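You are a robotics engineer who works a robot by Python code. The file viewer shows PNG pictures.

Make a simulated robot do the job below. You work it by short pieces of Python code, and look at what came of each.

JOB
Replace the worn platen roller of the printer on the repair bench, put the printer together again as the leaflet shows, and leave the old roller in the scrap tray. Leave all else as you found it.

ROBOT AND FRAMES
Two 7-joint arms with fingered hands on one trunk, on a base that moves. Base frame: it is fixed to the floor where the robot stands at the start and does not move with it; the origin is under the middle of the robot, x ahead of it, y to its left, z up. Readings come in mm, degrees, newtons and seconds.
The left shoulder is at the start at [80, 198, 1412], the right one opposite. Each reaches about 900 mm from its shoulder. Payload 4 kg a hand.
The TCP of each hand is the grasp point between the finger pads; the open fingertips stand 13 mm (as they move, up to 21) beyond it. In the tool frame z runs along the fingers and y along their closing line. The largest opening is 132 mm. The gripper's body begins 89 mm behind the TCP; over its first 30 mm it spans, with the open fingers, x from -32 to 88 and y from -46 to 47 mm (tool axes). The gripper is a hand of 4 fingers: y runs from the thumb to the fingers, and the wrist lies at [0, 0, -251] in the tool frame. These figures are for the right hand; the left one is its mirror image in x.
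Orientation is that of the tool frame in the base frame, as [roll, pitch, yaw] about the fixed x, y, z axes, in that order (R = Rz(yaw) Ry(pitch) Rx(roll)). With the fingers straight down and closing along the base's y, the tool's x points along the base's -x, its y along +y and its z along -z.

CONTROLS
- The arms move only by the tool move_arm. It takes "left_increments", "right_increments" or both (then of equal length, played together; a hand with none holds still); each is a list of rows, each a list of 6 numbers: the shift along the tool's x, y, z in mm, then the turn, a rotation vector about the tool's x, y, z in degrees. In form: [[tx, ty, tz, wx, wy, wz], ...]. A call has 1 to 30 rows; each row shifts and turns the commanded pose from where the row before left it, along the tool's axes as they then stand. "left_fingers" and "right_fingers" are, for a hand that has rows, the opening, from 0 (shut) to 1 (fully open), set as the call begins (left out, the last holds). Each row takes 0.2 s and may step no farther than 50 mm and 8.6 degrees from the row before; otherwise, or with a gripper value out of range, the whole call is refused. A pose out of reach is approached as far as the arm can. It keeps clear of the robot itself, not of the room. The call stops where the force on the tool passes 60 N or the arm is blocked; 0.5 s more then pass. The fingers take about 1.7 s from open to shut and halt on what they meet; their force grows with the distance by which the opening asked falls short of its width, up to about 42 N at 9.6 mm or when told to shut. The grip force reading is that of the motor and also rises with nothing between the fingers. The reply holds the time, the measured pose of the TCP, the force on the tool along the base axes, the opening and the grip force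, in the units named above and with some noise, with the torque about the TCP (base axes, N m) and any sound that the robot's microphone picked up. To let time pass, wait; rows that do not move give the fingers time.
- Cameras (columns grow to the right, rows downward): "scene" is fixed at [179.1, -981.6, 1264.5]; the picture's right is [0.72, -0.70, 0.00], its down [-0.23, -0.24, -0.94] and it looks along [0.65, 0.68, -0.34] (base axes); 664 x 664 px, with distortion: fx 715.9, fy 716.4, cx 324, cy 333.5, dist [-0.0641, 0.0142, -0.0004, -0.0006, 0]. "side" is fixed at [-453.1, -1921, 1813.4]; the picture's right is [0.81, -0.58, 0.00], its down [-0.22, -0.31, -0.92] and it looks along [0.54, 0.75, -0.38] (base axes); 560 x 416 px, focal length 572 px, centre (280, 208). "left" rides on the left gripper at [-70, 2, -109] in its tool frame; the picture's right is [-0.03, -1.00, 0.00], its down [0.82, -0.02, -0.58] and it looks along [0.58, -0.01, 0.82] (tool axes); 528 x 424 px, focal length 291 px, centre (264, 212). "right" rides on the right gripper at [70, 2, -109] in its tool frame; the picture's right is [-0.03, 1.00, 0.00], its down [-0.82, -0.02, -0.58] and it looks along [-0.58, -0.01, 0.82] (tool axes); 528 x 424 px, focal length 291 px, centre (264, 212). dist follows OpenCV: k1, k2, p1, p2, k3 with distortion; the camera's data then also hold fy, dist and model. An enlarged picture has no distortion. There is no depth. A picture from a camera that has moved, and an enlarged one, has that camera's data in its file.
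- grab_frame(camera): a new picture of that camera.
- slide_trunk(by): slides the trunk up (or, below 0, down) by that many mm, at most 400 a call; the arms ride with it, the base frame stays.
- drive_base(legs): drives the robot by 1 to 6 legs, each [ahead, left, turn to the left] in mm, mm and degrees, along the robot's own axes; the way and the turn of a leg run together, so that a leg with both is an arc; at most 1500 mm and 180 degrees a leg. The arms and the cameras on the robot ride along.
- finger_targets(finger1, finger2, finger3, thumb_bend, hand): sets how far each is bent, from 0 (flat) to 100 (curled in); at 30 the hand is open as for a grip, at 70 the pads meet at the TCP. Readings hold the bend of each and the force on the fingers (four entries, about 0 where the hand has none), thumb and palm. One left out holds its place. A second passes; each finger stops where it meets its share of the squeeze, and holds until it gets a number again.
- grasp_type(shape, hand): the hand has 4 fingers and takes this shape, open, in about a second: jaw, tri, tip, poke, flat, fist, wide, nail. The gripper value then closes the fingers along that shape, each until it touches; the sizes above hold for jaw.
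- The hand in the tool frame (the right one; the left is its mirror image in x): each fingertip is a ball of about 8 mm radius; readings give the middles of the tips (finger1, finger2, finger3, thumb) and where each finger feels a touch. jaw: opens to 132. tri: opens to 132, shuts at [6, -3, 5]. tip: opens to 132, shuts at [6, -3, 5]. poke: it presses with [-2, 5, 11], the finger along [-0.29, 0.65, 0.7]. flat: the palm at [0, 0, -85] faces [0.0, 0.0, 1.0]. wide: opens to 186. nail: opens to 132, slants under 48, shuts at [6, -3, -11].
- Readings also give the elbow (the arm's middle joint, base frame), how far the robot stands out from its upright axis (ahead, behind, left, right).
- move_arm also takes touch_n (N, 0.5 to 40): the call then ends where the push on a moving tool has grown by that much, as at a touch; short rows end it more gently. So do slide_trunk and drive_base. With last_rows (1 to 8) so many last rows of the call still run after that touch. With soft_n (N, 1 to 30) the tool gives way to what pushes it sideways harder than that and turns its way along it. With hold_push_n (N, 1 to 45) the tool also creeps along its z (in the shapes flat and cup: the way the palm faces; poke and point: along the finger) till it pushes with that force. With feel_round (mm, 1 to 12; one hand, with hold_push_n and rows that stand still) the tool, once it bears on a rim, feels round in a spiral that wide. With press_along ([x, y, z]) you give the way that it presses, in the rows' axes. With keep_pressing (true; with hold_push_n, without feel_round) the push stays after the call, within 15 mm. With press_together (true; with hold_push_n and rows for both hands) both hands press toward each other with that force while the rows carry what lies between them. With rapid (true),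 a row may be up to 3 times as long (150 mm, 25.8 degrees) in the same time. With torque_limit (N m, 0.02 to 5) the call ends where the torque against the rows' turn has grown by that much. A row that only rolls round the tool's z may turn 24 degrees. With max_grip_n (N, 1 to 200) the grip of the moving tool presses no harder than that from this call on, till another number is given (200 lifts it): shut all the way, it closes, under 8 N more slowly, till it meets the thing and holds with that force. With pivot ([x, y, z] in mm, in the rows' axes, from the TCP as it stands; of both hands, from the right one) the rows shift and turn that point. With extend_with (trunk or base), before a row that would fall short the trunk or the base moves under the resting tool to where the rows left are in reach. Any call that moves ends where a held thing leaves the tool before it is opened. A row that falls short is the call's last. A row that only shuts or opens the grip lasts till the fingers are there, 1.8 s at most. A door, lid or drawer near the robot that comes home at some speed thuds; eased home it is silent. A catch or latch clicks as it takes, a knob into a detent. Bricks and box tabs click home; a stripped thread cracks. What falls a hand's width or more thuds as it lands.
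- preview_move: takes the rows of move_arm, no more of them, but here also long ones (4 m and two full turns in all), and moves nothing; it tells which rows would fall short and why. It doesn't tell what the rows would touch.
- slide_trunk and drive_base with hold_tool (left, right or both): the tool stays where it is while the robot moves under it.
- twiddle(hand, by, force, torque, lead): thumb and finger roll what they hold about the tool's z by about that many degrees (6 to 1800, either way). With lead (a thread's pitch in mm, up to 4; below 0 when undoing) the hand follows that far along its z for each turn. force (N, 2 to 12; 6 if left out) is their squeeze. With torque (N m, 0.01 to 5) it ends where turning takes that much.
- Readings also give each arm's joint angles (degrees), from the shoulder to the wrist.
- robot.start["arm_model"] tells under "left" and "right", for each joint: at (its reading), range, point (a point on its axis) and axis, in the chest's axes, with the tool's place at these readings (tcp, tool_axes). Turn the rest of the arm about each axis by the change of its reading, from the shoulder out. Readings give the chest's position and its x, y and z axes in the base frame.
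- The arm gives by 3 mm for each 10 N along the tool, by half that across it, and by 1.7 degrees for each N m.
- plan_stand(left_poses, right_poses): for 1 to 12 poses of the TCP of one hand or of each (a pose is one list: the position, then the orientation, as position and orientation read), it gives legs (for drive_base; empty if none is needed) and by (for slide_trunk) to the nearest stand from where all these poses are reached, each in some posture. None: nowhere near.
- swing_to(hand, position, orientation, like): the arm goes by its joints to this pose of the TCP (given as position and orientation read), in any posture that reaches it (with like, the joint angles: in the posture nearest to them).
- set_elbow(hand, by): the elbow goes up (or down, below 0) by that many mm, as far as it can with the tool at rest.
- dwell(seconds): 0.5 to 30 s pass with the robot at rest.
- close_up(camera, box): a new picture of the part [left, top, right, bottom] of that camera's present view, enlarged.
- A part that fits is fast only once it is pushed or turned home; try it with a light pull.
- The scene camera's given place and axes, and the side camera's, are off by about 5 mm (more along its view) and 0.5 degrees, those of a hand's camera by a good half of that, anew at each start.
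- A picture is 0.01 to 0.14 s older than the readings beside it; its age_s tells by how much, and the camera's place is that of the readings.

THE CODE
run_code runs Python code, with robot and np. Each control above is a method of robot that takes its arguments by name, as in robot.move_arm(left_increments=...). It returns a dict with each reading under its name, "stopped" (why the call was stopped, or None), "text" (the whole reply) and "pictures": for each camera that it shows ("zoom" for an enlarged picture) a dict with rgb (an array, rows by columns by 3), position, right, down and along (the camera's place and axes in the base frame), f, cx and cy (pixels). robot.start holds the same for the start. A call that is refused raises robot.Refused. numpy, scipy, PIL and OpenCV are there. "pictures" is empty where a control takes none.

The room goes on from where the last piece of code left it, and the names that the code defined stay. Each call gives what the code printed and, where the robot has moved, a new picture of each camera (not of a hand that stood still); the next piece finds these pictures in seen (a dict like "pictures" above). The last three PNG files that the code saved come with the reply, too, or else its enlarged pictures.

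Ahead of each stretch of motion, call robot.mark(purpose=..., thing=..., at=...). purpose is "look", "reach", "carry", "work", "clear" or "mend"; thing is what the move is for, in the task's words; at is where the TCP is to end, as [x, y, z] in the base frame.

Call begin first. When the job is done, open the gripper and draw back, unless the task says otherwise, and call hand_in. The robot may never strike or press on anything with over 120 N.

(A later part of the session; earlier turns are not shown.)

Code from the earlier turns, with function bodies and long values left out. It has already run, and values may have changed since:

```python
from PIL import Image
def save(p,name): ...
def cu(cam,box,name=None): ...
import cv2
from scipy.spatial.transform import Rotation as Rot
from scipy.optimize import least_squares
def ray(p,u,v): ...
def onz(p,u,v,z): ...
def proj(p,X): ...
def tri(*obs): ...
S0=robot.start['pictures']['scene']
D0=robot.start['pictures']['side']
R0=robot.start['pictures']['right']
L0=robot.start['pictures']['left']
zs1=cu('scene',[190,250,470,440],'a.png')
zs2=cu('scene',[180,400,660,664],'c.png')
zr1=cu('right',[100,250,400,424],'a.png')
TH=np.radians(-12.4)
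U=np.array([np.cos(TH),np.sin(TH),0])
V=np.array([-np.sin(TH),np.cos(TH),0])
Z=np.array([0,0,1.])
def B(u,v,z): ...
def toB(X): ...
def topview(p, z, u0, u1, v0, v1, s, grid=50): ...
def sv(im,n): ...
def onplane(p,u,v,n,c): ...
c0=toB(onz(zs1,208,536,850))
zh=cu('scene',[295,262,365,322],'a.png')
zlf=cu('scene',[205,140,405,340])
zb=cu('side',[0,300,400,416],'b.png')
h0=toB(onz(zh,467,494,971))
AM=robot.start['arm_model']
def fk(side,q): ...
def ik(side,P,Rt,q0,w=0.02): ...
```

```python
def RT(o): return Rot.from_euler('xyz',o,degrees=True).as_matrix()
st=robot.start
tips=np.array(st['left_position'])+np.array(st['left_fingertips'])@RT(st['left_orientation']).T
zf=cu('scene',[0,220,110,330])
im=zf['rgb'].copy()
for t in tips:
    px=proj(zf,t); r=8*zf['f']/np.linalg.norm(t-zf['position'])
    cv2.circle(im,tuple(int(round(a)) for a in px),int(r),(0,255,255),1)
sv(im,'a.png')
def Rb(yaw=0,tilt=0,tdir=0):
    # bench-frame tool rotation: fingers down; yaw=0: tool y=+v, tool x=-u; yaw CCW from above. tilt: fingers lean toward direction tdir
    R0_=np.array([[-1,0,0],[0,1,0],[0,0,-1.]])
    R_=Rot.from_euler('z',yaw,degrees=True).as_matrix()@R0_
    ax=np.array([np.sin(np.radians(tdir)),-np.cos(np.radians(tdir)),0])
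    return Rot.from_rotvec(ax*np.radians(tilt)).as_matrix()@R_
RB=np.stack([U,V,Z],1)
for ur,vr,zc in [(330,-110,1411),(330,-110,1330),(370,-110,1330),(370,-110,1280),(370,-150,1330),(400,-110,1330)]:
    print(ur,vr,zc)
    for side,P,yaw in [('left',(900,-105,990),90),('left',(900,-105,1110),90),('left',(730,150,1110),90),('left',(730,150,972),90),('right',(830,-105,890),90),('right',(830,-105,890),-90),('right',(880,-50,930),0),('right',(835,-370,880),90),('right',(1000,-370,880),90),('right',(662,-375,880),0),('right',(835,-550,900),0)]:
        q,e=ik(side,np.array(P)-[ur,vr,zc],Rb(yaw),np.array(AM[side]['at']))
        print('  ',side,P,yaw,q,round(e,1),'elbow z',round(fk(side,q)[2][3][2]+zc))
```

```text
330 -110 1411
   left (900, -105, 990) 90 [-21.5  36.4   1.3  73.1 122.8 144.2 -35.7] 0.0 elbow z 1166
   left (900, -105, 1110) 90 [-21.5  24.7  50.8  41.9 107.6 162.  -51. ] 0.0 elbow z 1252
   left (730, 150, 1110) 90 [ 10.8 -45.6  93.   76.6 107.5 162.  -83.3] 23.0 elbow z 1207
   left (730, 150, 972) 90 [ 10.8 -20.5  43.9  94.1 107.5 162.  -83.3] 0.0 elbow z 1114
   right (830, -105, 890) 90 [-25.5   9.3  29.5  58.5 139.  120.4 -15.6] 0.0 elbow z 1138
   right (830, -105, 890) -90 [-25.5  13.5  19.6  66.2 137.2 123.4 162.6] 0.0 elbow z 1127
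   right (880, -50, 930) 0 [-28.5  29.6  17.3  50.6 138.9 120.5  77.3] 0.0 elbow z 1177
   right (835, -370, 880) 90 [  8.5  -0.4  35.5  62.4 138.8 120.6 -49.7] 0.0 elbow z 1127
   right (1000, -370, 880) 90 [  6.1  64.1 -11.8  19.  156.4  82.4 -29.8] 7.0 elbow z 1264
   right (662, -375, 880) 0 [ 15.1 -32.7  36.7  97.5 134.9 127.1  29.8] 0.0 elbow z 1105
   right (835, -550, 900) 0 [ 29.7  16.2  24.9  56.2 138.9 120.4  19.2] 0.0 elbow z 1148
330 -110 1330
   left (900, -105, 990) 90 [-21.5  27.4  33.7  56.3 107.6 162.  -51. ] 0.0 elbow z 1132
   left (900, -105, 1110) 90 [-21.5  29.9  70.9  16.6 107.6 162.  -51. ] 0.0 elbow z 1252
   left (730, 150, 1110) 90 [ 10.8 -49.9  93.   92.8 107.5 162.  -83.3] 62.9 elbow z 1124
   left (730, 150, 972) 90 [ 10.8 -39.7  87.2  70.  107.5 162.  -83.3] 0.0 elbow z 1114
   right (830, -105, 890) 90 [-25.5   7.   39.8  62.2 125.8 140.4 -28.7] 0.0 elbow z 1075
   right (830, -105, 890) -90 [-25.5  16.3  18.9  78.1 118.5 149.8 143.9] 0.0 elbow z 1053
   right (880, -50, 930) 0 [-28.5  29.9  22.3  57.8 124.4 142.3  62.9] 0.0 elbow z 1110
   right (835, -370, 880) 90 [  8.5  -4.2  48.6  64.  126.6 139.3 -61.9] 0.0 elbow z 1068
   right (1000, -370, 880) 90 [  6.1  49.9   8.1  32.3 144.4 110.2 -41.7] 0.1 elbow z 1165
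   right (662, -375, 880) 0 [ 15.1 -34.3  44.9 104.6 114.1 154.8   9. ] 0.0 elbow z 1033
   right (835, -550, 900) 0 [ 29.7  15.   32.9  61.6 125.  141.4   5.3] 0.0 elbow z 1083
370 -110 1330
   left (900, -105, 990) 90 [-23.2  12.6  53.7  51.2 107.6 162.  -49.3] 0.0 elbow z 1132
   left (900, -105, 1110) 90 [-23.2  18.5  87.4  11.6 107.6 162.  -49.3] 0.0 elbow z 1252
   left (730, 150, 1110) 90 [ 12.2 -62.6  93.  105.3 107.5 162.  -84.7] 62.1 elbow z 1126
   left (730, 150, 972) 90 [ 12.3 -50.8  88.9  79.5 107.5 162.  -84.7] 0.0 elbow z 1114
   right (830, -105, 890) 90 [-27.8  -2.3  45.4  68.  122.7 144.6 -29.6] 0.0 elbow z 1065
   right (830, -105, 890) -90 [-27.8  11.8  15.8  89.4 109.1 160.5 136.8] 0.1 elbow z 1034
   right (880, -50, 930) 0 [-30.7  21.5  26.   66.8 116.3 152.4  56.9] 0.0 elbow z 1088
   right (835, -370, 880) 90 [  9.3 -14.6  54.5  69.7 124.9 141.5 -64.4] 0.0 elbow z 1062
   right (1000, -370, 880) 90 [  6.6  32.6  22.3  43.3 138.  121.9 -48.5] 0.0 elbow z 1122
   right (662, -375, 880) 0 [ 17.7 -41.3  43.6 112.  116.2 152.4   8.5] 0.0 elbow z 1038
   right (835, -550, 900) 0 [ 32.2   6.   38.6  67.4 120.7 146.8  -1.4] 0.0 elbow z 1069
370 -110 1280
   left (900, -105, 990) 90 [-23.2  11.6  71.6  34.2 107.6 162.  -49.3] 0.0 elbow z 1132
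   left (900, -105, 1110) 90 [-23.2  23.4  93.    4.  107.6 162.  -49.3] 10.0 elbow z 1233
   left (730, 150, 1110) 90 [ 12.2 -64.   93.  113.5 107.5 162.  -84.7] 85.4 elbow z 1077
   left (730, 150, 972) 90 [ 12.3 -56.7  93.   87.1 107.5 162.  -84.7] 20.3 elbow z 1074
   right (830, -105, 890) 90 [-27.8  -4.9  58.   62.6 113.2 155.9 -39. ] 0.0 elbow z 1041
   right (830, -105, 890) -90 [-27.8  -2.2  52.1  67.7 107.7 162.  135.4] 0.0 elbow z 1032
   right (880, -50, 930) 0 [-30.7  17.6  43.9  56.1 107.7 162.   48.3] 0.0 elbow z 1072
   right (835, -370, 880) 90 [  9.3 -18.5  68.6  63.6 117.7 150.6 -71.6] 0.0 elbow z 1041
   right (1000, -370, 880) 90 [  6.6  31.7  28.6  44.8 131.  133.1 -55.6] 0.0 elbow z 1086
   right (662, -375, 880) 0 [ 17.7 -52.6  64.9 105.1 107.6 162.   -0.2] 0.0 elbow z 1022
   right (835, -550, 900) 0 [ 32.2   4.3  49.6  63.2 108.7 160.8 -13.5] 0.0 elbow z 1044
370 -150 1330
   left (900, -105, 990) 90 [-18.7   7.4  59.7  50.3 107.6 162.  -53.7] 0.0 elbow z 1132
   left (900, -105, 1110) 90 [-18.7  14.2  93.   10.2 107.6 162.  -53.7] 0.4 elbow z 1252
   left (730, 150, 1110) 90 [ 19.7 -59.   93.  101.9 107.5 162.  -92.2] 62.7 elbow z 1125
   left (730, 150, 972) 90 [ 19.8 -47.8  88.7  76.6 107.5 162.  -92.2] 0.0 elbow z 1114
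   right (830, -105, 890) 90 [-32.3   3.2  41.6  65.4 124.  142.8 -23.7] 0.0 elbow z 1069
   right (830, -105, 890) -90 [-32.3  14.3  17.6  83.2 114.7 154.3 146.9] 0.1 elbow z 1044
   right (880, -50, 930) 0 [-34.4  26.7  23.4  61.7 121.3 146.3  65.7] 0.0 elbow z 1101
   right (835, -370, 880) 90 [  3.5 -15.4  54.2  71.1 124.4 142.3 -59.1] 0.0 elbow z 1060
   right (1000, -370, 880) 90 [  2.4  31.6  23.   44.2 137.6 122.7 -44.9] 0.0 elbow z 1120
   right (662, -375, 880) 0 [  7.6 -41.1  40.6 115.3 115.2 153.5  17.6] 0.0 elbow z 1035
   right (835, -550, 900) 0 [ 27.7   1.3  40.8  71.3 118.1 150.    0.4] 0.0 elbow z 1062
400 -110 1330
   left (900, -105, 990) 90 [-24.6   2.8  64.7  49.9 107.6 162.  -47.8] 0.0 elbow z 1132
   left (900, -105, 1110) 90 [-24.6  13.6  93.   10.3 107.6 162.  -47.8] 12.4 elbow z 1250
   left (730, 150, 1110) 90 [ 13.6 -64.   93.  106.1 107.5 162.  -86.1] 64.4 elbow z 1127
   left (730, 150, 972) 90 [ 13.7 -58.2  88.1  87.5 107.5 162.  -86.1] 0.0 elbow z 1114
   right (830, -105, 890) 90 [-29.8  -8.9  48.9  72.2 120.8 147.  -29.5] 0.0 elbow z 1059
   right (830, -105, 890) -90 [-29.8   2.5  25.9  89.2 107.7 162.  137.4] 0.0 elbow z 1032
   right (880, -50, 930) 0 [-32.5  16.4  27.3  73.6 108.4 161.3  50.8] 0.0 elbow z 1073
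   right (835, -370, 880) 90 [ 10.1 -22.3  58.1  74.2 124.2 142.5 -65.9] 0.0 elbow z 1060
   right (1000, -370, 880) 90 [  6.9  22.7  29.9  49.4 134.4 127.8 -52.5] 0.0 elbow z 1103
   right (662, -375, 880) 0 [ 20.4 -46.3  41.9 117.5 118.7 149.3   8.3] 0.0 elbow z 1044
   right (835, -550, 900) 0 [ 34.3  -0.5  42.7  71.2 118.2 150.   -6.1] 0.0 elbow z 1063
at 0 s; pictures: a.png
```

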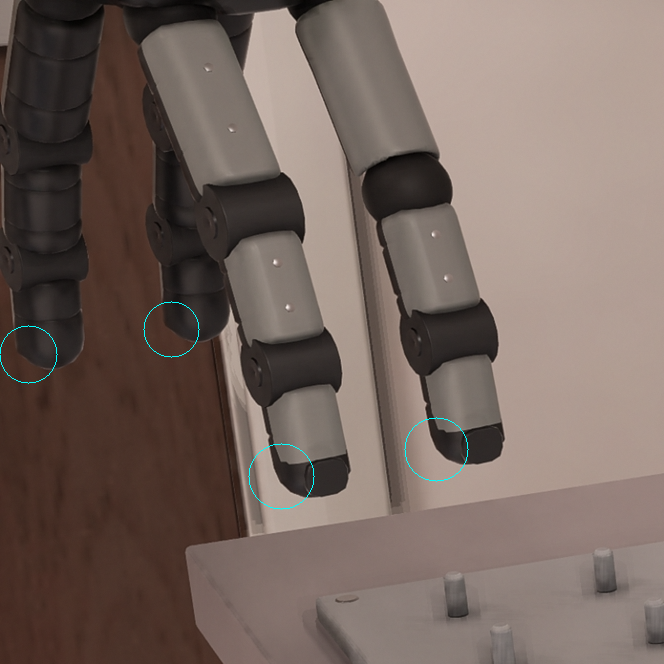

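```python
from scipy.spatial.transform import Slerp
last=dict(robot.start)
LOG=[]
def upd(r):
    global last
    last={**last,**r}; return r
def pose(h): return np.array(last[h+'_position'],float),RT(last[h+'_orientation'])
def bpose(h):
    p,R_=pose(h); Rr=RB.T@R_
    yaw=np.degrees(np.arctan2(-Rr[0,1],Rr[1,1]))
    return toB(p),round(float(yaw),2),np.round(Rr[:,2],3).tolist()
def path_poses(P0,R0_,wps,vmax=38,wmax=7.0,blend=25,acc=2.0,n=None):
    Ps=[P0]+[np.array(w[0],float) for w in wps];Rs=[R0_]+[w[1] for w in wps]
    vm=[(w[2] if len(w)>2 else vmax) for w in wps]
    seg=[max(np.linalg.norm(Ps[i+1]-Ps[i])/vm[i],np.degrees(Rot.from_matrix(Rs[i].T@Rs[i+1]).magnitude())/wmax,1e-3) for i in range(len(wps))]
    S=np.r_[0,np.cumsum(seg)]
    sl=Slerp(S,Rot.from_matrix(np.array(Rs)))
    Pa=np.array(Ps)
    def lin(s): return np.array([np.interp(s,S,Pa[:,k]) for k in range(3)])
    def at(s):
        for i in range(1,len(Ps)-1):
            l0=np.linalg.norm(Pa[i]-Pa[i-1]);l1=np.linalg.norm(Pa[i+1]-Pa[i])
            if l0<1e-6 or l1<1e-6: continue
            b0=min(blend/l0,0.5)*seg[i-1];b1=min(blend/l1,0.5)*seg[i]
            if S[i]-b0<s<S[i]+b1:
                t=0.5*(s-S[i]+b0)/b0 if s<S[i] else 0.5+0.5*(s-S[i])/b1
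                return (1-t)**2*lin(S[i]-b0)+2*t*(1-t)*Pa[i]+t*t*lin(S[i]+b1)
        return lin(s)
    T=S[-1];N=int(np.ceil(T+acc)) if n is None else n
    N=max(N,2);a=min(acc,N/2);v=T/(N-a)
    def prof(t):
        if t<a: return 0.5*v*t*t/a
        if t>N-a: return T-0.5*v*(N-t)**2/a
        return v*(t-a/2)
    ss=[min(max(prof(t),0),T) for t in range(1,N+1)]
    return [(at(s),sl(s).as_matrix()) for s in ss]
def to_rows(P0,R0_,poses):
    rows=[];p,R_=P0,R0_
    for q,Rq in poses:
        rows.append([float(x) for x in np.r_[R_.T@(q-p),np.degrees(Rot.from_matrix(R_.T@Rq).as_rotvec())]]);p,R_=q,Rq
    return rows
def W(u,v,z,yaw=0,tilt=0,tdir=0,vm=None):
    w=(B(u,v,z),RB@Rb(yaw,tilt,tdir))
    return w+(vm,) if vm else w
def rep(r,hs=('left','right')):
    for h in hs:
        b=bpose(h)
        print(h,np.round(b[0],2).tolist(),'yaw',b[1],'z',b[2],'F(b)',toB(last[h+'_wrist_force']),'M',np.round(toB(last[h+'_moment']),2).tolist(),'w',last[h+'_width'],'gf',last[h+'_grip_force'],'ff',last[h+'_finger forces'],'q',last[h+'_joint angles'])
    extra=[l for l in r['text'].split('\n') if not l.startswith(('left_','right_','clock','trunk travel','robot x','stands out','chest'))]
    print('t',r.get('clock'),'stopped:',r['stopped'],'|',' / '.join(extra),'| chest',last['chest position'])
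def rows_for(h,wps,**k):
    p,R_=pose(h); return to_rows(p,R_,path_poses(p,R_,wps,**k))
def go(h,wps,fingers=None,pk={},pad=0,**kw):
    rows=rows_for(h,wps,**pk)+[[0]*6]*pad
    a={h+'_increments':rows}
    if fingers is not None: a[h+'_fingers']=fingers
    r=upd(robot.move_arm(**a,**kw)); rep(r,(h,)); return r
wl=[(np.array([545,35,1078.]),Rb(90))]; wr=[(np.array([470,-280,1050.]),Rb(-45))]
rl=rows_for('left',wl,n=16); rr=rows_for('right',wr,n=16)
print(robot.preview_move(left_increments=rl,right_increments=rr)['text'])
```

```text
every row is in reach
left fingertips at the last pose, as now bent (base frame): [[470.0, 54.0, 1073.0], [470.0, 18.0, 1073.0], [618.0, 18.0, 1074.0], [618.0, 54.0, 1074.0]]
right fingertips at the last pose, as now bent (base frame): [[508.0, -214.0, 1046.0], [534.0, -239.0, 1046.0], [429.0, -344.0, 1046.0], [404.0, -318.0, 1046.0]]
at 0 s; pictures: scene, side
```

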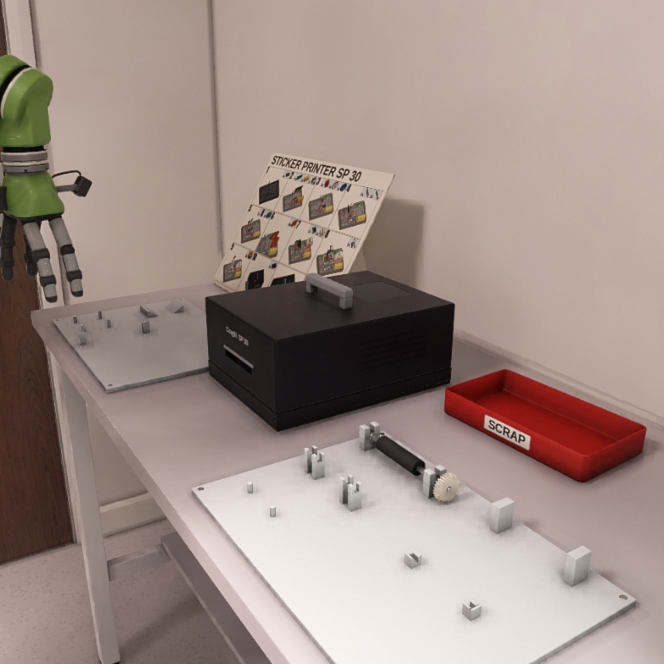

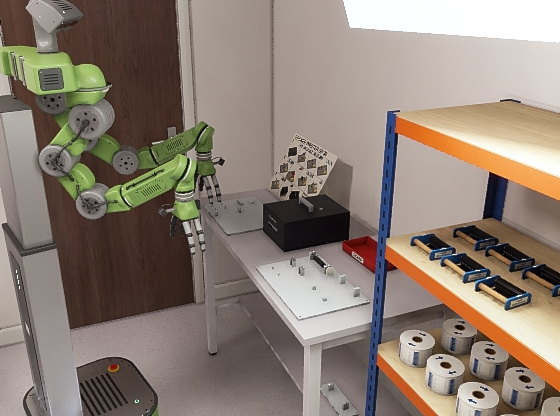

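```python
robot.mark(purpose='reach',thing='printer cover',at=B(890,-105,990).tolist())
r=upd(robot.move_arm(left_increments=rl,right_increments=rr,left_fingers=0.45)); rep(r)
V1={k:v for k,v in r['pictures'].items()}; ST1=dict(last)
print(V1.keys())
```

```text
left [524.17, 152.11, 1078.6] yaw 102.3 z [0.002, -0.001, -1.0] F(b) [-0.1  0.4 -0.8] M [-0.01, -0.0, 0.02] w 58.1 gf 0.1 ff [0.0, 0.0, 0.0, 0.0, 0.0, 0.1] q [-19.2, 13.7, 46.1, 59.0, 104.5, 165.2, -56.3]
right [518.07, -172.68, 1050.3] yaw -32.6 z [0.001, -0.005, -1.0] F(b) [-0.2  0.2 -0.6] M [-0.01, -0.0, -0.03] w 131.9 gf 0.0 ff [0.1, 0.0, 0.1, 0.1, 0.1, 0.0] q [11.7, -18.6, 72.6, 61.6, 113.6, 155.0, 57.2]
t 4.5 stopped: None | left joints allow a turn about the tool's z of: [140.0, -220.0] / right joints allow a turn about the tool's z of: [120.0, -240.0] | chest [3.1, -1.1, 1433.2]
dict_keys([])
at 4 s; pictures: scene, right, left, side
```

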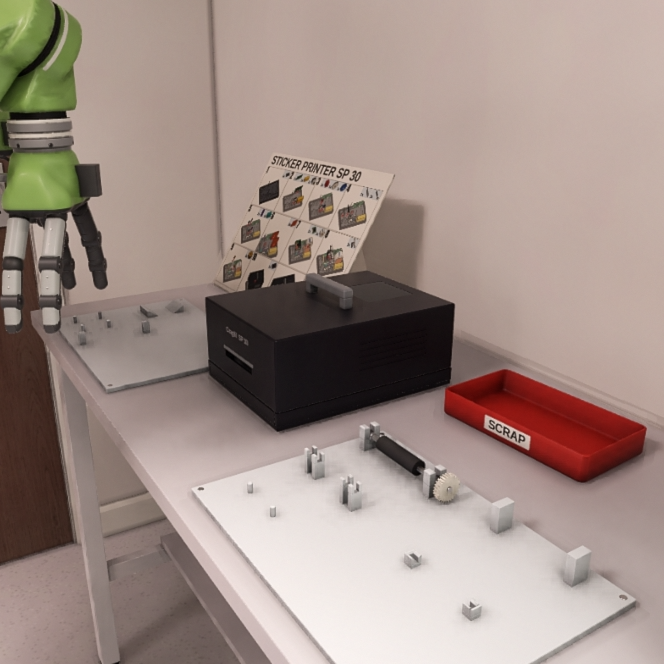

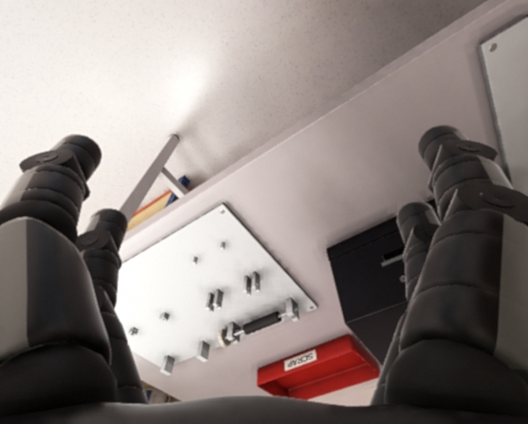

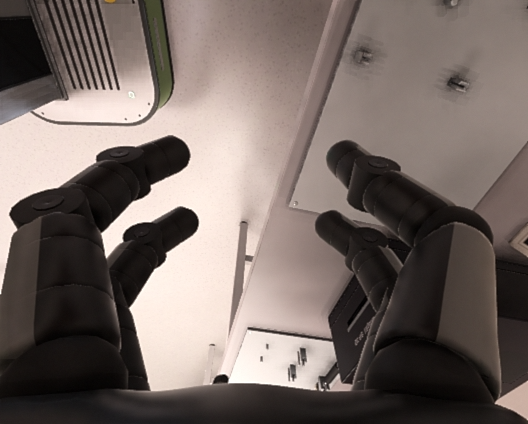

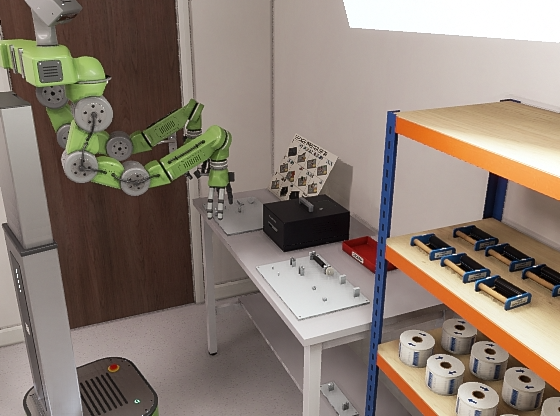

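```python
V1=dict(seen); 
zl2=cu('left',[280,0,528,220],'a.png')
zr2=cu('right',[110,190,340,390],'b.png')
zr2b=cu('right',[420,0,528,100],'c.png')
for nm,px in [('holderA',(363,55)),('holderB',(457,84)),('pin',(452,3)),('screw',(295.5,204))]: print(nm,toB(onz(V1['left'],*px,858)))
```

```text
holderA [614.6 203.9 858. ]
holderB [722.7 202.5 858. ]
pin [675.8 262.5 858. ]
screw [602.7  16.6 858. ]
at 4 s; pictures: a.png, b.png, c.png
```

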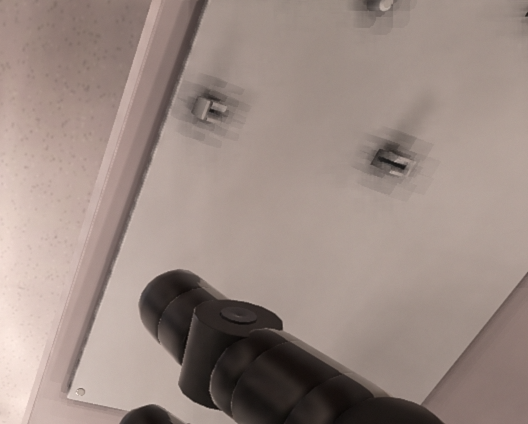

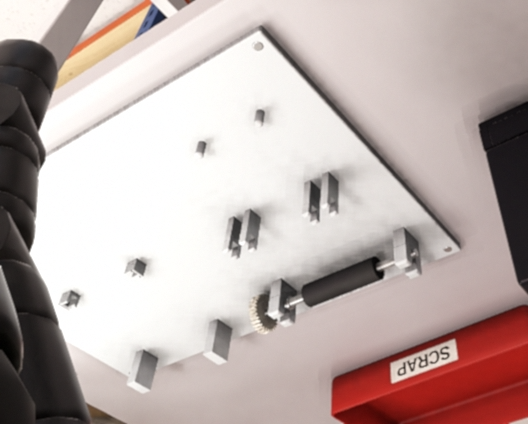

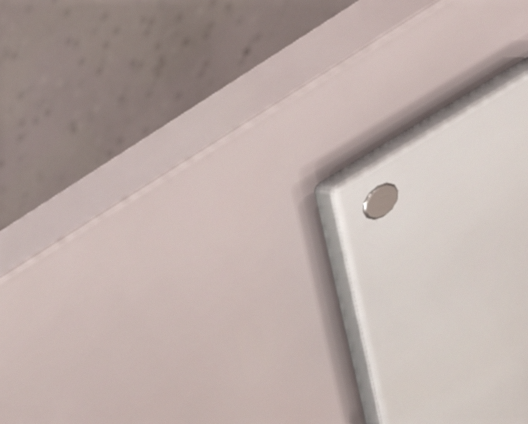

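```python
th=TH; d=B(350,-120,0)[:2]
A=np.array([[np.sin(th)/th,-(1-np.cos(th))/th],[(1-np.cos(th))/th,np.sin(th)/th]])
al=np.linalg.solve(A,d); print(al)
r=upd(robot.drive_base(legs=[[float(al[0]),float(al[1]),-12.4]])); rep(r)
print(last['robot x, y, heading'],toB(last['robot x, y, heading'][:2]+[0]))
```

```text
[ 335.6 -157.4]
left [895.69, -86.58, 1080.8] yaw 89.8 z [0.002, -0.0, -1.0] F(b) [-0.3 -0.2 -1.2] M [0.01, 0.0, 0.02] w 58.1 gf 0.0 ff [0.0, 0.0, 0.1, 0.0, 0.0, 0.0] q [-19.2, 13.2, 47.6, 57.9, 104.6, 165.2, -56.3]
right [821.81, -399.75, 1052.0] yaw -45.1 z [-0.001, -0.004, -1.0] F(b) [ 0.4  0.3 -0.3] M [-0.0, 0.02, -0.01] w 131.9 gf 0.1 ff [0.0, 0.1, 0.0, 0.0, 0.0, 0.0] q [11.6, -18.6, 73.3, 61.1, 113.1, 155.5, 56.8]
t 7.7 stopped: None |  | chest [322.4, -197.3, 1433.7]
[316.6, -194.5, -12.7] [ 351. -122.    0.]
at 8 s; pictures: scene, right, left, side
```

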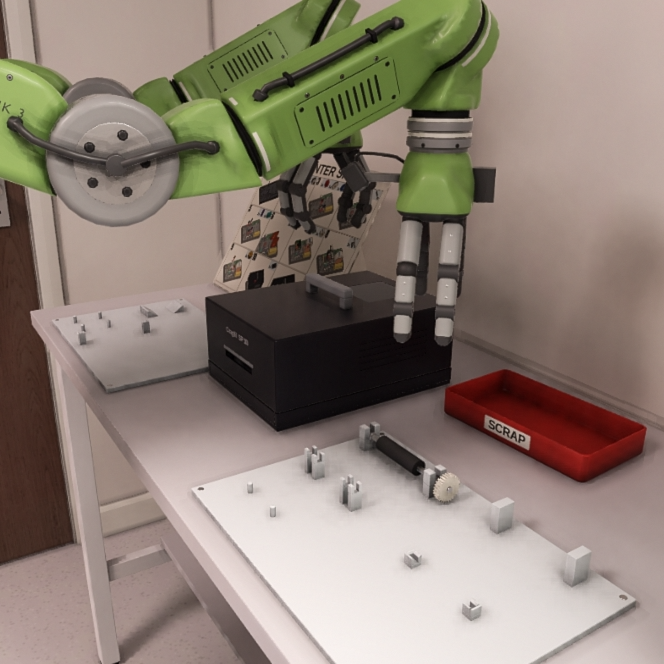

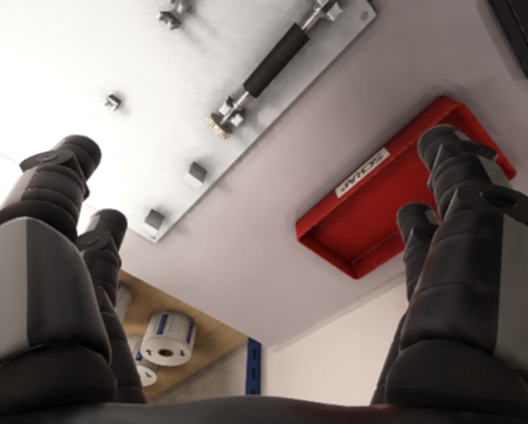

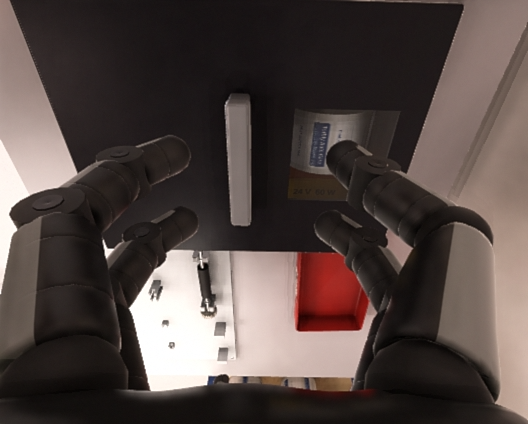

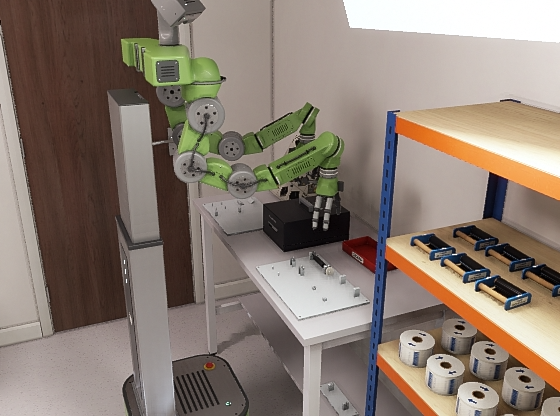

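```python
V2=dict(seen); ST2=dict(last)
zl3=cu('left',[150,70,330,240],'a.png')
zr3=cu('right',[190,0,390,160],'b.png')
zr3b=cu('right',[90,80,240,250],'c.png')
zl3b=cu('left',[140,240,260,370])
zs3=cu('scene',[370,270,480,380])
```

```text
at 8 s; pictures: a.png, b.png, c.png
```

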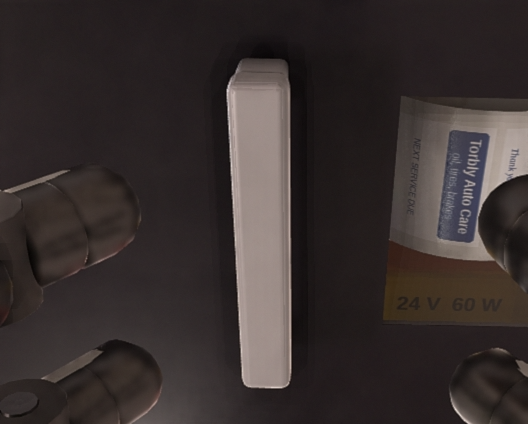

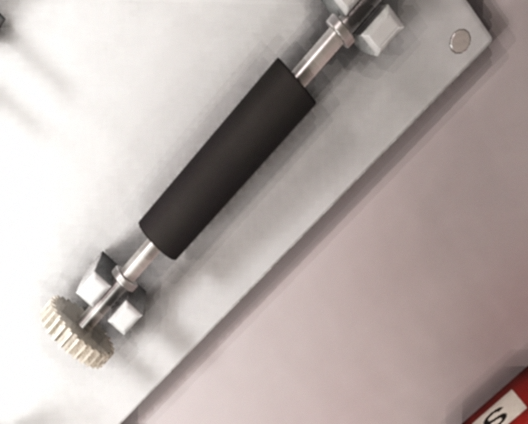

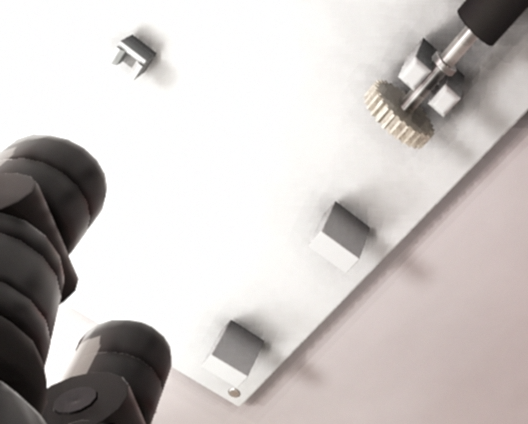

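```python
for z in (994,998):
    print(z,[toB(onz(zl3,*px,z)) for px in [(228,84),(290,84),(243,388),(291,387)]])
L2=V2['left']
for nm,px in [('rear-left',(464,4)),('front edge',(14,3)),('front edge',(75,172)),('rear edge',(410,150)),('right edge',(200,251)),('right edge',(330,252)),('front right',(107,249))]: print(nm,toB(onz(L2,*px,972)))
print('screw fl', tri((zr3,459,41),(zr2,448,248.5)), toB(tri((zr3,459,41),(zr2,448,248.5))[0]), toB(tri((zr3,459,41),(zr1,175,344))[0]))
print('screw fr', toB(onz(zr3b,234.5,392,857)),toB(onz(zs2,609.5,550,857)))
print('handle end',toB(tri((zl3,267,388),(zh,503,307))[0]),tri((zl3,267,388),(zh,503,307))[1])
```

```text
994 [array([872.6, -67.1, 994. ]), array([888.8, -66.7, 994. ]), array([ 872.7, -167.9,  994. ]), array([ 889.1, -167.1,  994. ])]
998 [array([873.1, -66. , 998. ]), array([889. , -65.6, 998. ]), array([ 873.1, -164.8,  998. ]), array([ 889.2, -164. ,  998. ])]
rear-left [1018.2  -10.3  972. ]
front edge [744.5 -16.9 972. ]
front edge [ 741.6 -131.7  972. ]
rear edge [1015.2 -105.2  972. ]
right edge [ 836.8 -218.7  972. ]
right edge [ 968.7 -216.8  972. ]
front right [ 743.5 -218.2  972. ]
screw fl (array([ 757.6, -470.6,  858. ]), [1.2, 1.2]) [ 841.  -296.9  858. ] [ 841.4 -298.4  857.6]
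screw fr [ 841.9 -641.9  857. ] [ 854.  -641.2  857. ]
handle end [ 884.7 -163.6 1002.7] [3.8, 3.8]
at 8 s; pictures: none, as the robot has not moved
```

```python
print(last['left_fingertips'])
robot.mark(purpose='reach',thing='printer cover handle',at=B(881,-113,998).tolist())
r=go('left',[W(881,-113,1035,90),W(881,-113,998,90,vm=15)],fingers=0.32)
print(last['left_fingertips'])
```

```text
[[-18.7, 37.4, 5.1], [18.6, 37.0, 4.4], [18.3, -36.7, 4.7], [-17.5, -37.0, 6.4]]
left [882.09, -109.95, 997.5] yaw 89.8 z [0.003, -0.002, -1.0] F(b) [-0.5  0.1  0.8] M [0.0, 0.03, -0.03] w 41.0 gf 0.1 ff [0.0, 0.0, 0.1, 0.1, 0.1, 0.1] q [-22.7, 15.8, 27.3, 68.1, 123.0, 144.0, -34.4]
t 9.8 stopped: None | left joints allow a turn about the tool's z of: [150.0, -210.0] | chest [318.7, -195.1, 1432.6]
[[-18.2, 29.0, 4.4], [18.4, 29.3, 5.0], [18.3, -28.6, 5.4], [-18.4, -29.0, 5.2]]
at 10 s; pictures: scene, left, side
```

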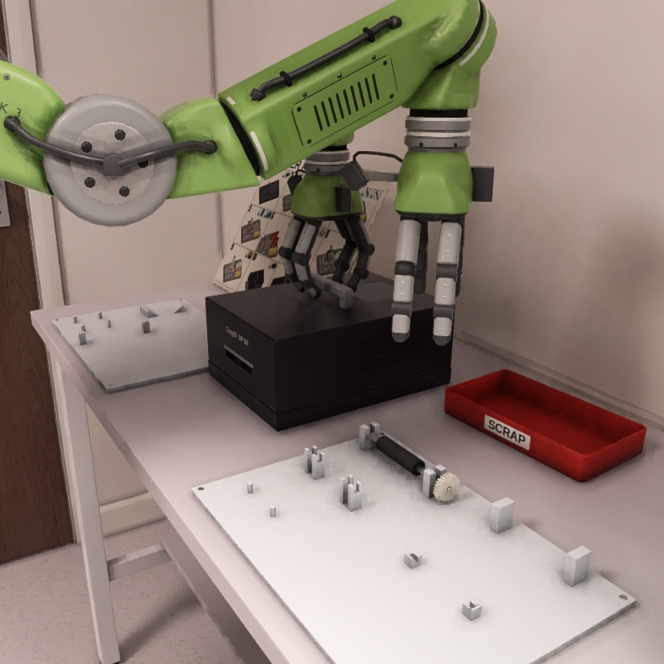

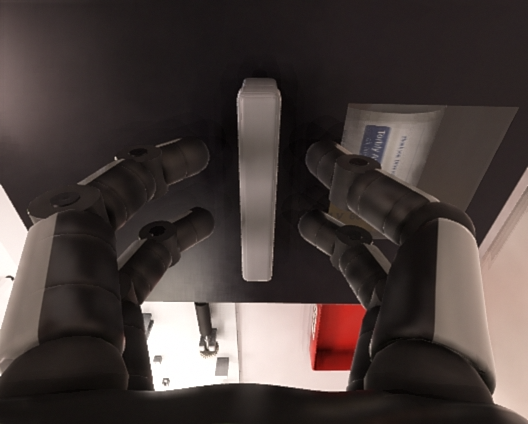

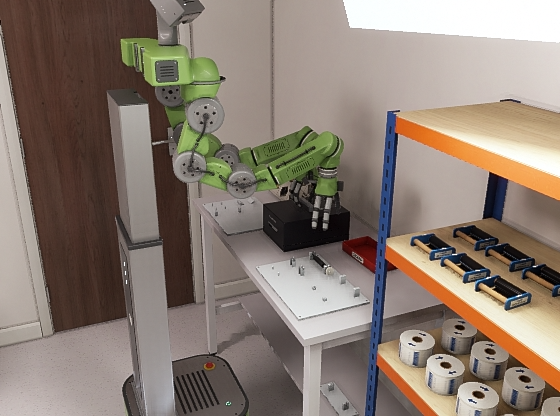

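```python
V3=dict(seen)
zl4=cu('left',[130,60,390,300],'a.png')
zs4=cu('scene',[270,235,380,345],'b.png')
print(toB(zl4['position']),toB(V3['left']['position']),toB(zl3['position']),toB(V2['left']['position']))
```

```text
[ 880.3  -41.  1106.2] [ 880.3  -41.  1106.2] [ 896.1  -14.3 1190. ] [ 896.1  -14.3 1190. ]
at 10 s; pictures: a.png, b.png
```

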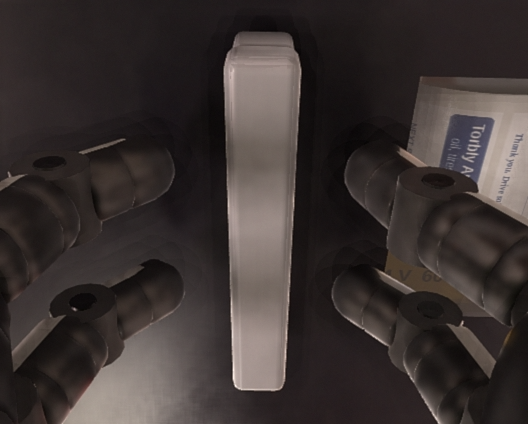

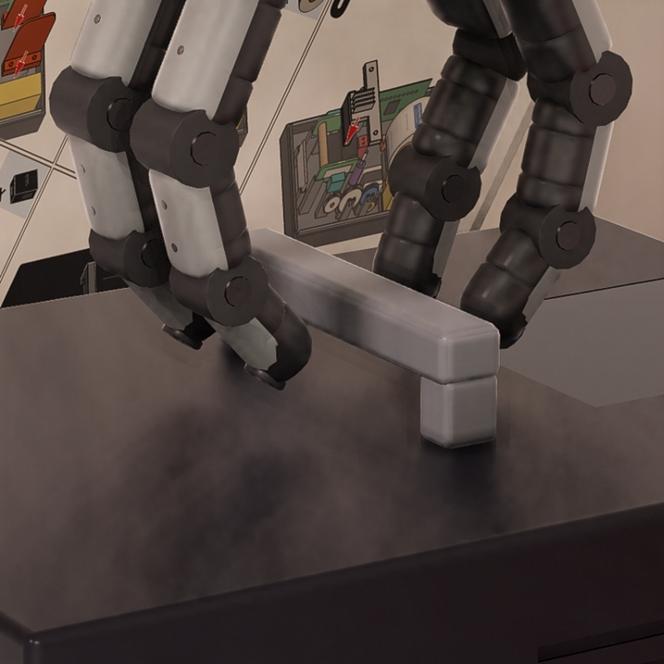

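```python
for z in (994,997,1000): print(z,toB(onz(zl4,262,57,z)),toB(onz(zl4,258,390,z)),toB(onz(zl4,226,64,z)),toB(onz(zl4,299,64,z)))
print(toB(tri((zl4,258,390),(zl3,267,388))[0]),toB(tri((zl4,262,60),(zl3,259,84))[0]))
p,R_=pose('left')
for t in last['left_fingertips']: print(toB(p+R_@np.array(t)),proj(zl4,p+R_@np.array(t)),proj(zs4,p+R_@np.array(t)))
```

```text
994 [879.5 -67.  994. ] [ 879.6 -168.6  994. ] [872.  -68.6 994. ] [887.2 -68.2 994. ]
997 [879.5 -66.3 997. ] [ 879.6 -165.2  997. ] [872.2 -67.8 997. ] [887.  -67.5 997. ]
1000 [ 879.5  -65.6 1000. ] [ 879.6 -161.8 1000. ] [ 872.5  -67.1 1000. ] [ 886.9  -66.8 1000. ]
[ 880.3 -167.3  994.9] [879.3 -71.8 976. ]
[853.2 -91.7 993. ] [148.8 163.4] [165.7 320. ]
[ 852.7 -128.3  992.4] [162.6 285.7] [245.7 361.3]
[ 910.6 -128.4  992.2] [370.4 289. ] [464.  324.5]
[911.2 -91.7 992.4] [393.6 167.4] [380.1 286.9]
at 10 s; pictures: none, as the robot has not moved
```

```python
r=go('left',[W(882,-113,995.5,90)],pk=dict(n=2))
r=upd(robot.move_arm(left_increments=[[0]*6]*3,left_fingers=0.0)); rep(r,('left',)); print(last['left_fingertips'])
COVER_HOME=pose('left'); 
robot.mark(purpose='carry',thing='printer cover',at=B(735,132,980).tolist())
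r=upd(robot.move_arm(left_increments=[[0,0,-2,0,0,0],[0,0,-4,0,0,0],[0,0,-5,0,0,0],[0,0,-4,0,0,0]],touch_n=25)); rep(r,('left',)); print(last['left_fingertips'])
```

```text
left [881.66, -115.47, 996.0] yaw 90.4 z [0.002, 0.0, -1.0] F(b) [-0.3  0.4 -0.3] M [-0.0, 0.01, 0.03] w 41.0 gf 0.0 ff [0.0, 0.0, 0.0, 0.0, 0.0, 0.0] q [-23.0, 16.3, 26.6, 67.9, 123.5, 143.4, -33.1]
t 10.4 stopped: None | left joints allow a turn about the tool's z of: [150.0, -210.0] | chest [318.5, -195.1, 1432.6]
left [881.64, -114.45, 993.9] yaw 90.3 z [0.002, 0.002, -1.0] F(b) [2.8 0.2 0.2] M [0.04, -0.04, -0.1] w 11.8 gf 41.3 ff [37.2, 37.3, 36.2, 0.1, 41.7, 0.0] q [-23.1, 16.3, 26.5, 68.0, 123.5, 143.2, -33.1]
t 12.4 stopped: None | left joints allow a turn about the tool's z of: [150.0, -210.0] | chest [322.0, -196.6, 1432.8]
[[-17.7, 13.1, 4.8], [18.2, 12.5, 4.1], [18.2, -12.8, 3.6], [-18.2, -12.0, 4.3]]
left [880.29, -112.49, 1011.2] yaw 90.4 z [-0.0, 0.003, -1.0] F(b) [ 0.7 -0.1 -5. ] M [-0.06, 0.02, 0.01] w 11.8 gf 41.4 ff [38.8, 37.5, 36.3, 0.0, 39.9, 0.0] q [-23.0, 15.2, 30.4, 67.1, 119.7, 148.0, -36.9]
t 13.9 stopped: None | left joints allow a turn about the tool's z of: [150.0, -220.0] / heard: pop | chest [322.0, -196.7, 1432.8]
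[[-17.7, 13.1, 4.8], [18.2, 12.5, 4.1], [18.2, -12.8, 3.6], [-18.2, -12.0, 4.3]]
at 14 s; pictures: scene, left, side
```

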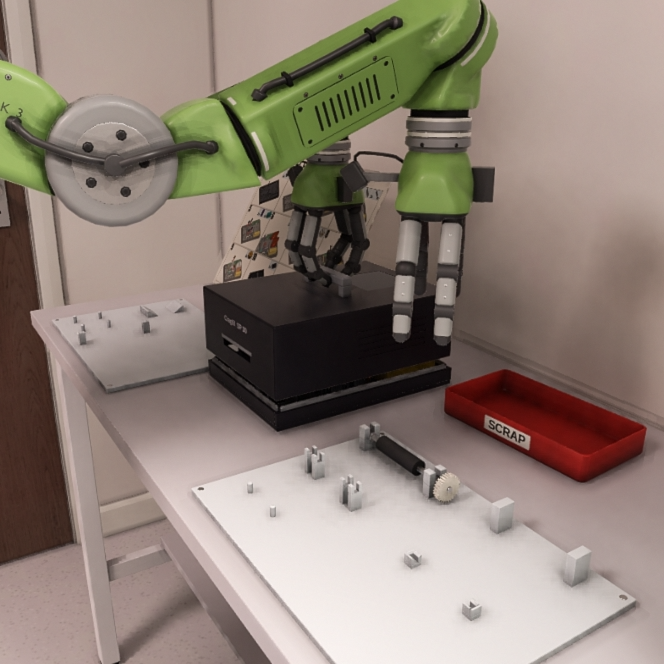

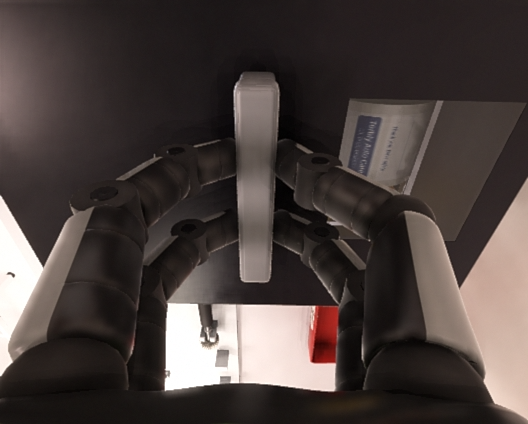

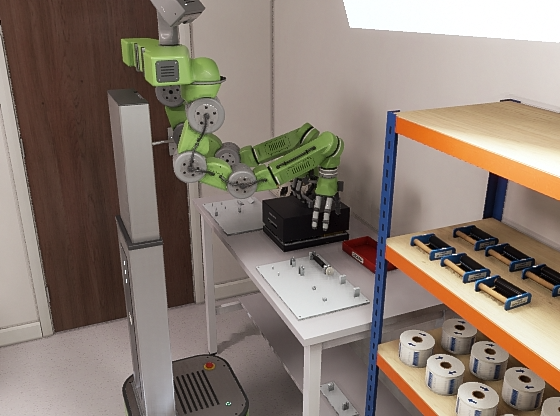

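```python
V4=dict(seen)
COVER_UP=pose('left')
zc_ref=cu('scene',[190,250,470,440],'a.png')
zc_refL=cu('left',[0,0,528,424])
for i in range(3):
    r=upd(robot.dwell(seconds=0.5)); print(bpose('left'),bpose('right'),last['chest position'],last['robot x, y, heading'])
```

```text
(array([ 880.3, -112.5, 1011.1]), 90.4, [-0.0, 0.005, -1.0]) (array([ 820.7, -399.6, 1053.7]), -45.1, [-0.001, -0.004, -1.0]) [321.7, -196.6, 1432.8] [316.6, -194.4, -12.7]
(array([ 880. , -112.7, 1011.1]), 90.4, [-0.0, 0.003, -1.0]) (array([ 820.1, -399.5, 1053.9]), -45.1, [0.001, -0.004, -1.0]) [320.8, -195.6, 1433.1] [316.6, -194.4, -12.7]
(array([ 880.2, -112.7, 1011.1]), 90.4, [-0.0, 0.003, -1.0]) (array([ 820.3, -399.6, 1053.9]), -45.1, [0.001, -0.004, -1.0]) [321.0, -195.6, 1433.1] [316.6, -194.4, -12.7]
at 15 s; pictures: scene, side, a.png
```

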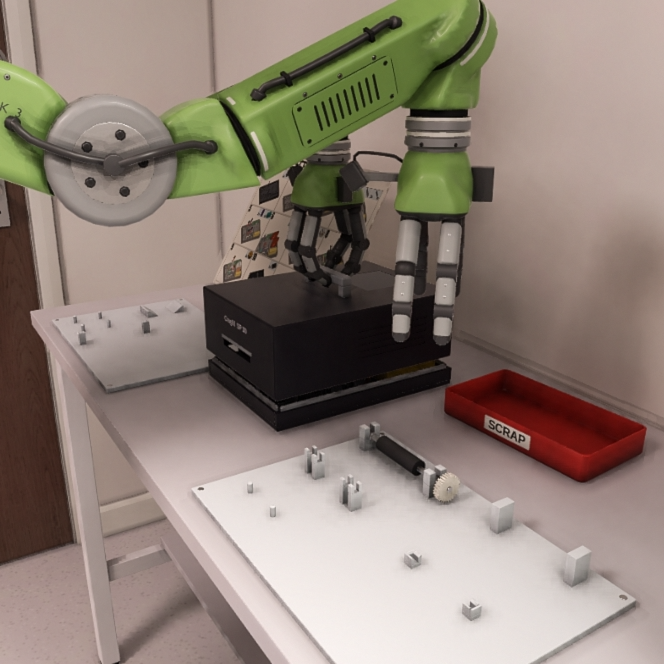

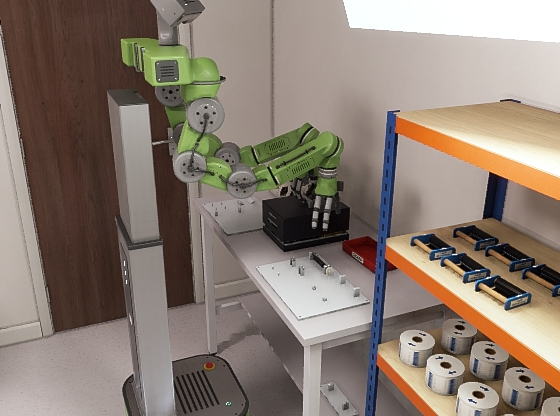

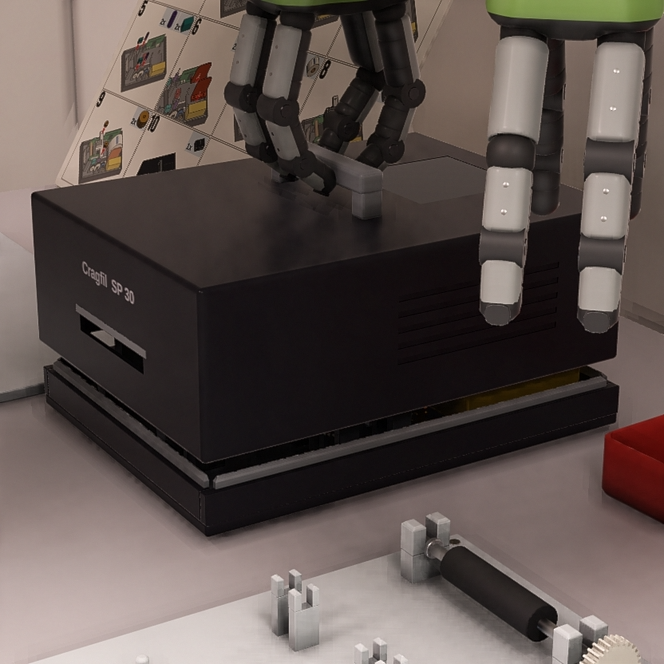

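```python
print(toB(onplane(zlf,226,42,V,457)), toB(onplane(zlf,630,116,U,toB(onplane(zlf,226,42,V,457))[0])))
wps=[W(880.3,-112.7,1106,90.4),W(742,122,1100,90.4),W(729,132,1040,90.4),W(729,132,986,90.4,vm=22)]
rows=rows_for('left',wps,blend=18,vmax=30); print(len(rows))
print(robot.preview_move(left_increments=rows)['text'])
```

```text
[1107.4  457.  1119.8] [1107.4   29.8 1118.1]
19
left hand would fall short: row 13 (row 13: joint 3, 6 at its end (1 is at the shoulder); short by 29.0 mm and 0.0 degrees; another posture of the arm reaches the last pose; with extend_with the robot looks for a place from which the rows are in reach)
left fingertips at the last pose, as now bent (base frame): [[732.0, -9.0, 981.0], [725.0, -44.0, 981.0], [749.0, -49.0, 981.0], [757.0, -14.0, 981.0]]
at 15 s; pictures: scene, side
```

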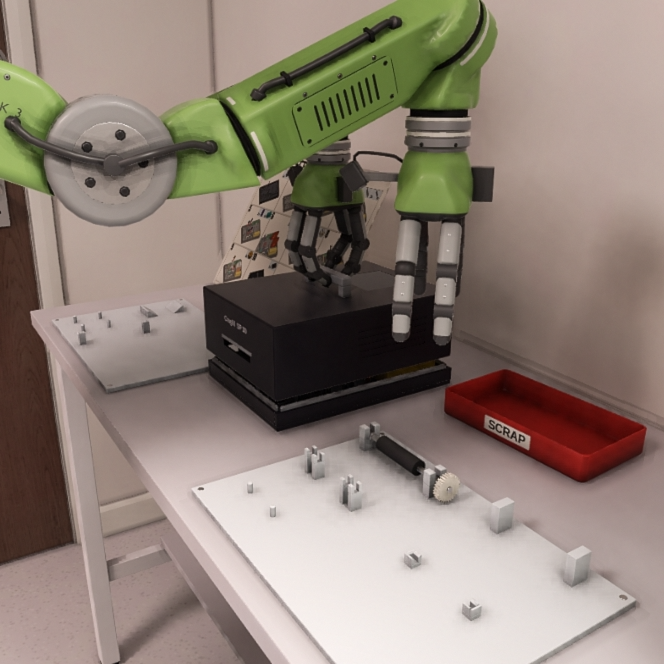

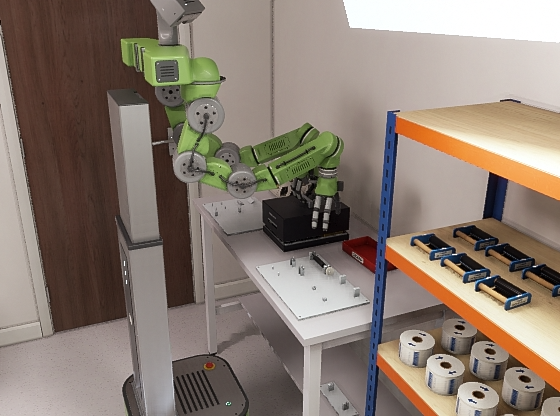

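```python
wps=[W(880.3,-112.7,1107,90.4),W(825,-55,1107,90.4),W(788,120,1098,90.4),W(731,132,1030,90.4),W(729,132,987,90.4,vm=20)]
rows=rows_for('left',wps,blend=20,vmax=30); print(len(rows))
pv=robot.preview_move(left_increments=rows)['text']; print(pv)
if pv.startswith('every'):
    r=upd(robot.move_arm(left_increments=rows)); rep(r,('left',))
```

```text
19
every row is in reach
left fingertips at the last pose, as now bent (base frame): [[732.0, -9.0, 982.0], [724.0, -44.0, 982.0], [749.0, -49.0, 982.0], [756.0, -14.0, 982.0]]
left [758.52, 126.53, 1060.9] yaw 90.3 z [-0.003, -0.007, -1.0] F(b) [-0.3  0.6 -4.3] M [-0.01, -0.03, 0.0] w 11.8 gf 41.8 ff [39.2, 37.2, 36.4, 0.1, 39.7, 0.0] q [8.9, -39.6, 88.1, 68.9, 107.6, 162.4, -81.2]
t 19.6 stopped: stopped in row 16 (left hand): the arm was blocked (arm near the robot's body); the commanded pose is now the measured one | left hand out of reach, approached as far as the arm can: row 15 (row 15: the arm would meet the robot's body; short by 19.0 mm and 0.0 degrees) / left joints allow a turn about the tool's z of: [0.0, -250.0] / stops so far: 1 / stopped in row 16 (left hand): the arm was blocked (arm near the robot's body); the commanded pose is now the measured one | chest [319.9, -192.9, 1416.8]
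at 20 s; pictures: scene, left, side
```

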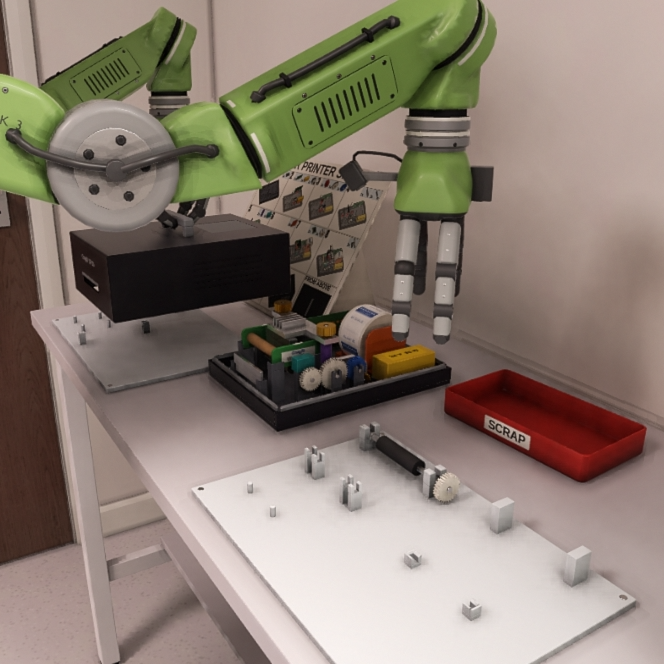

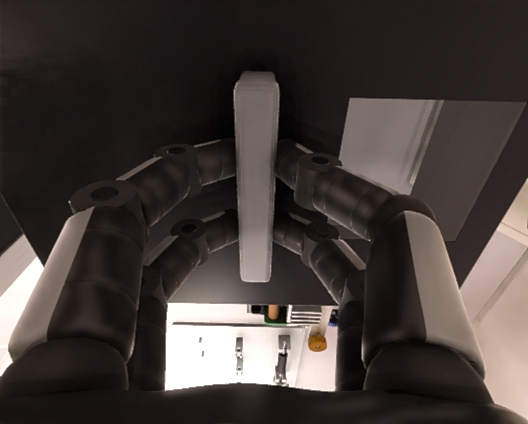

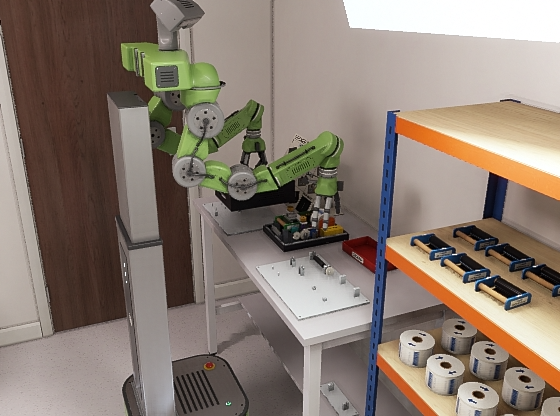

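```python
robot.mark(purpose='carry',thing='printer cover',at=B(775,131,978).tolist())
wps=[W(775,131,1025,90.4),W(775,131,986,90.4,vm=20)]
rows=rows_for('left',wps,blend=20,vmax=25); print(len(rows))
pv=robot.preview_move(left_increments=rows)['text']; print(pv)
if pv.startswith('every'):
    r=upd(robot.move_arm(left_increments=rows)); rep(r,('left',))
    if not r['stopped']:
        r=upd(robot.move_arm(left_increments=[[0,0,2.5,0,0,0]]*6,touch_n=4)); rep(r,('left',))
```

```text
6
every row is in reach
left fingertips at the last pose, as now bent (base frame): [[777.0, -19.0, 982.0], [769.0, -54.0, 982.0], [794.0, -59.0, 982.0], [801.0, -23.0, 982.0]]
left [776.07, 131.01, 987.6] yaw 90.3 z [-0.003, -0.0, -1.0] F(b) [-0.1 -0.8 -4.1] M [0.0, 0.0, -0.01] w 11.8 gf 42.2 ff [39.3, 37.1, 36.6, 0.0, 39.8, 0.0] q [9.0, -28.7, 66.1, 74.4, 121.5, 145.9, -67.2]
t 21.3 stopped: None | left joints allow a turn about the tool's z of: [80.0, -250.0] / stops so far: 1 | chest [320.0, -192.9, 1416.4]
left [773.84, 130.0, 974.7] yaw 90.3 z [-0.003, 0.002, -1.0] F(b) [ 0.8 -0.9 -4.3] M [0.06, 0.01, -0.01] w 11.7 gf 41.6 ff [39.2, 37.2, 37.4, 0.0, 39.5, 0.0] q [8.9, -27.9, 63.2, 75.4, 123.3, 143.4, -65.2]
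t 23.2 stopped: stopped in row 6 (left hand): the force on the tool changed by as much as was asked; the commanded pose now lies on the row's line, as far along as the tool got | left joints allow a turn about the tool's z of: [110.0, -250.0] / stops so far: 1 / stopped in row 6 (left hand): the force on the tool changed by as much as was asked; the commanded pose now lies on the row's line, as far along as the tool got | chest [319.8, -192.9, 1416.4]
at 23 s; pictures: scene, left, side
```

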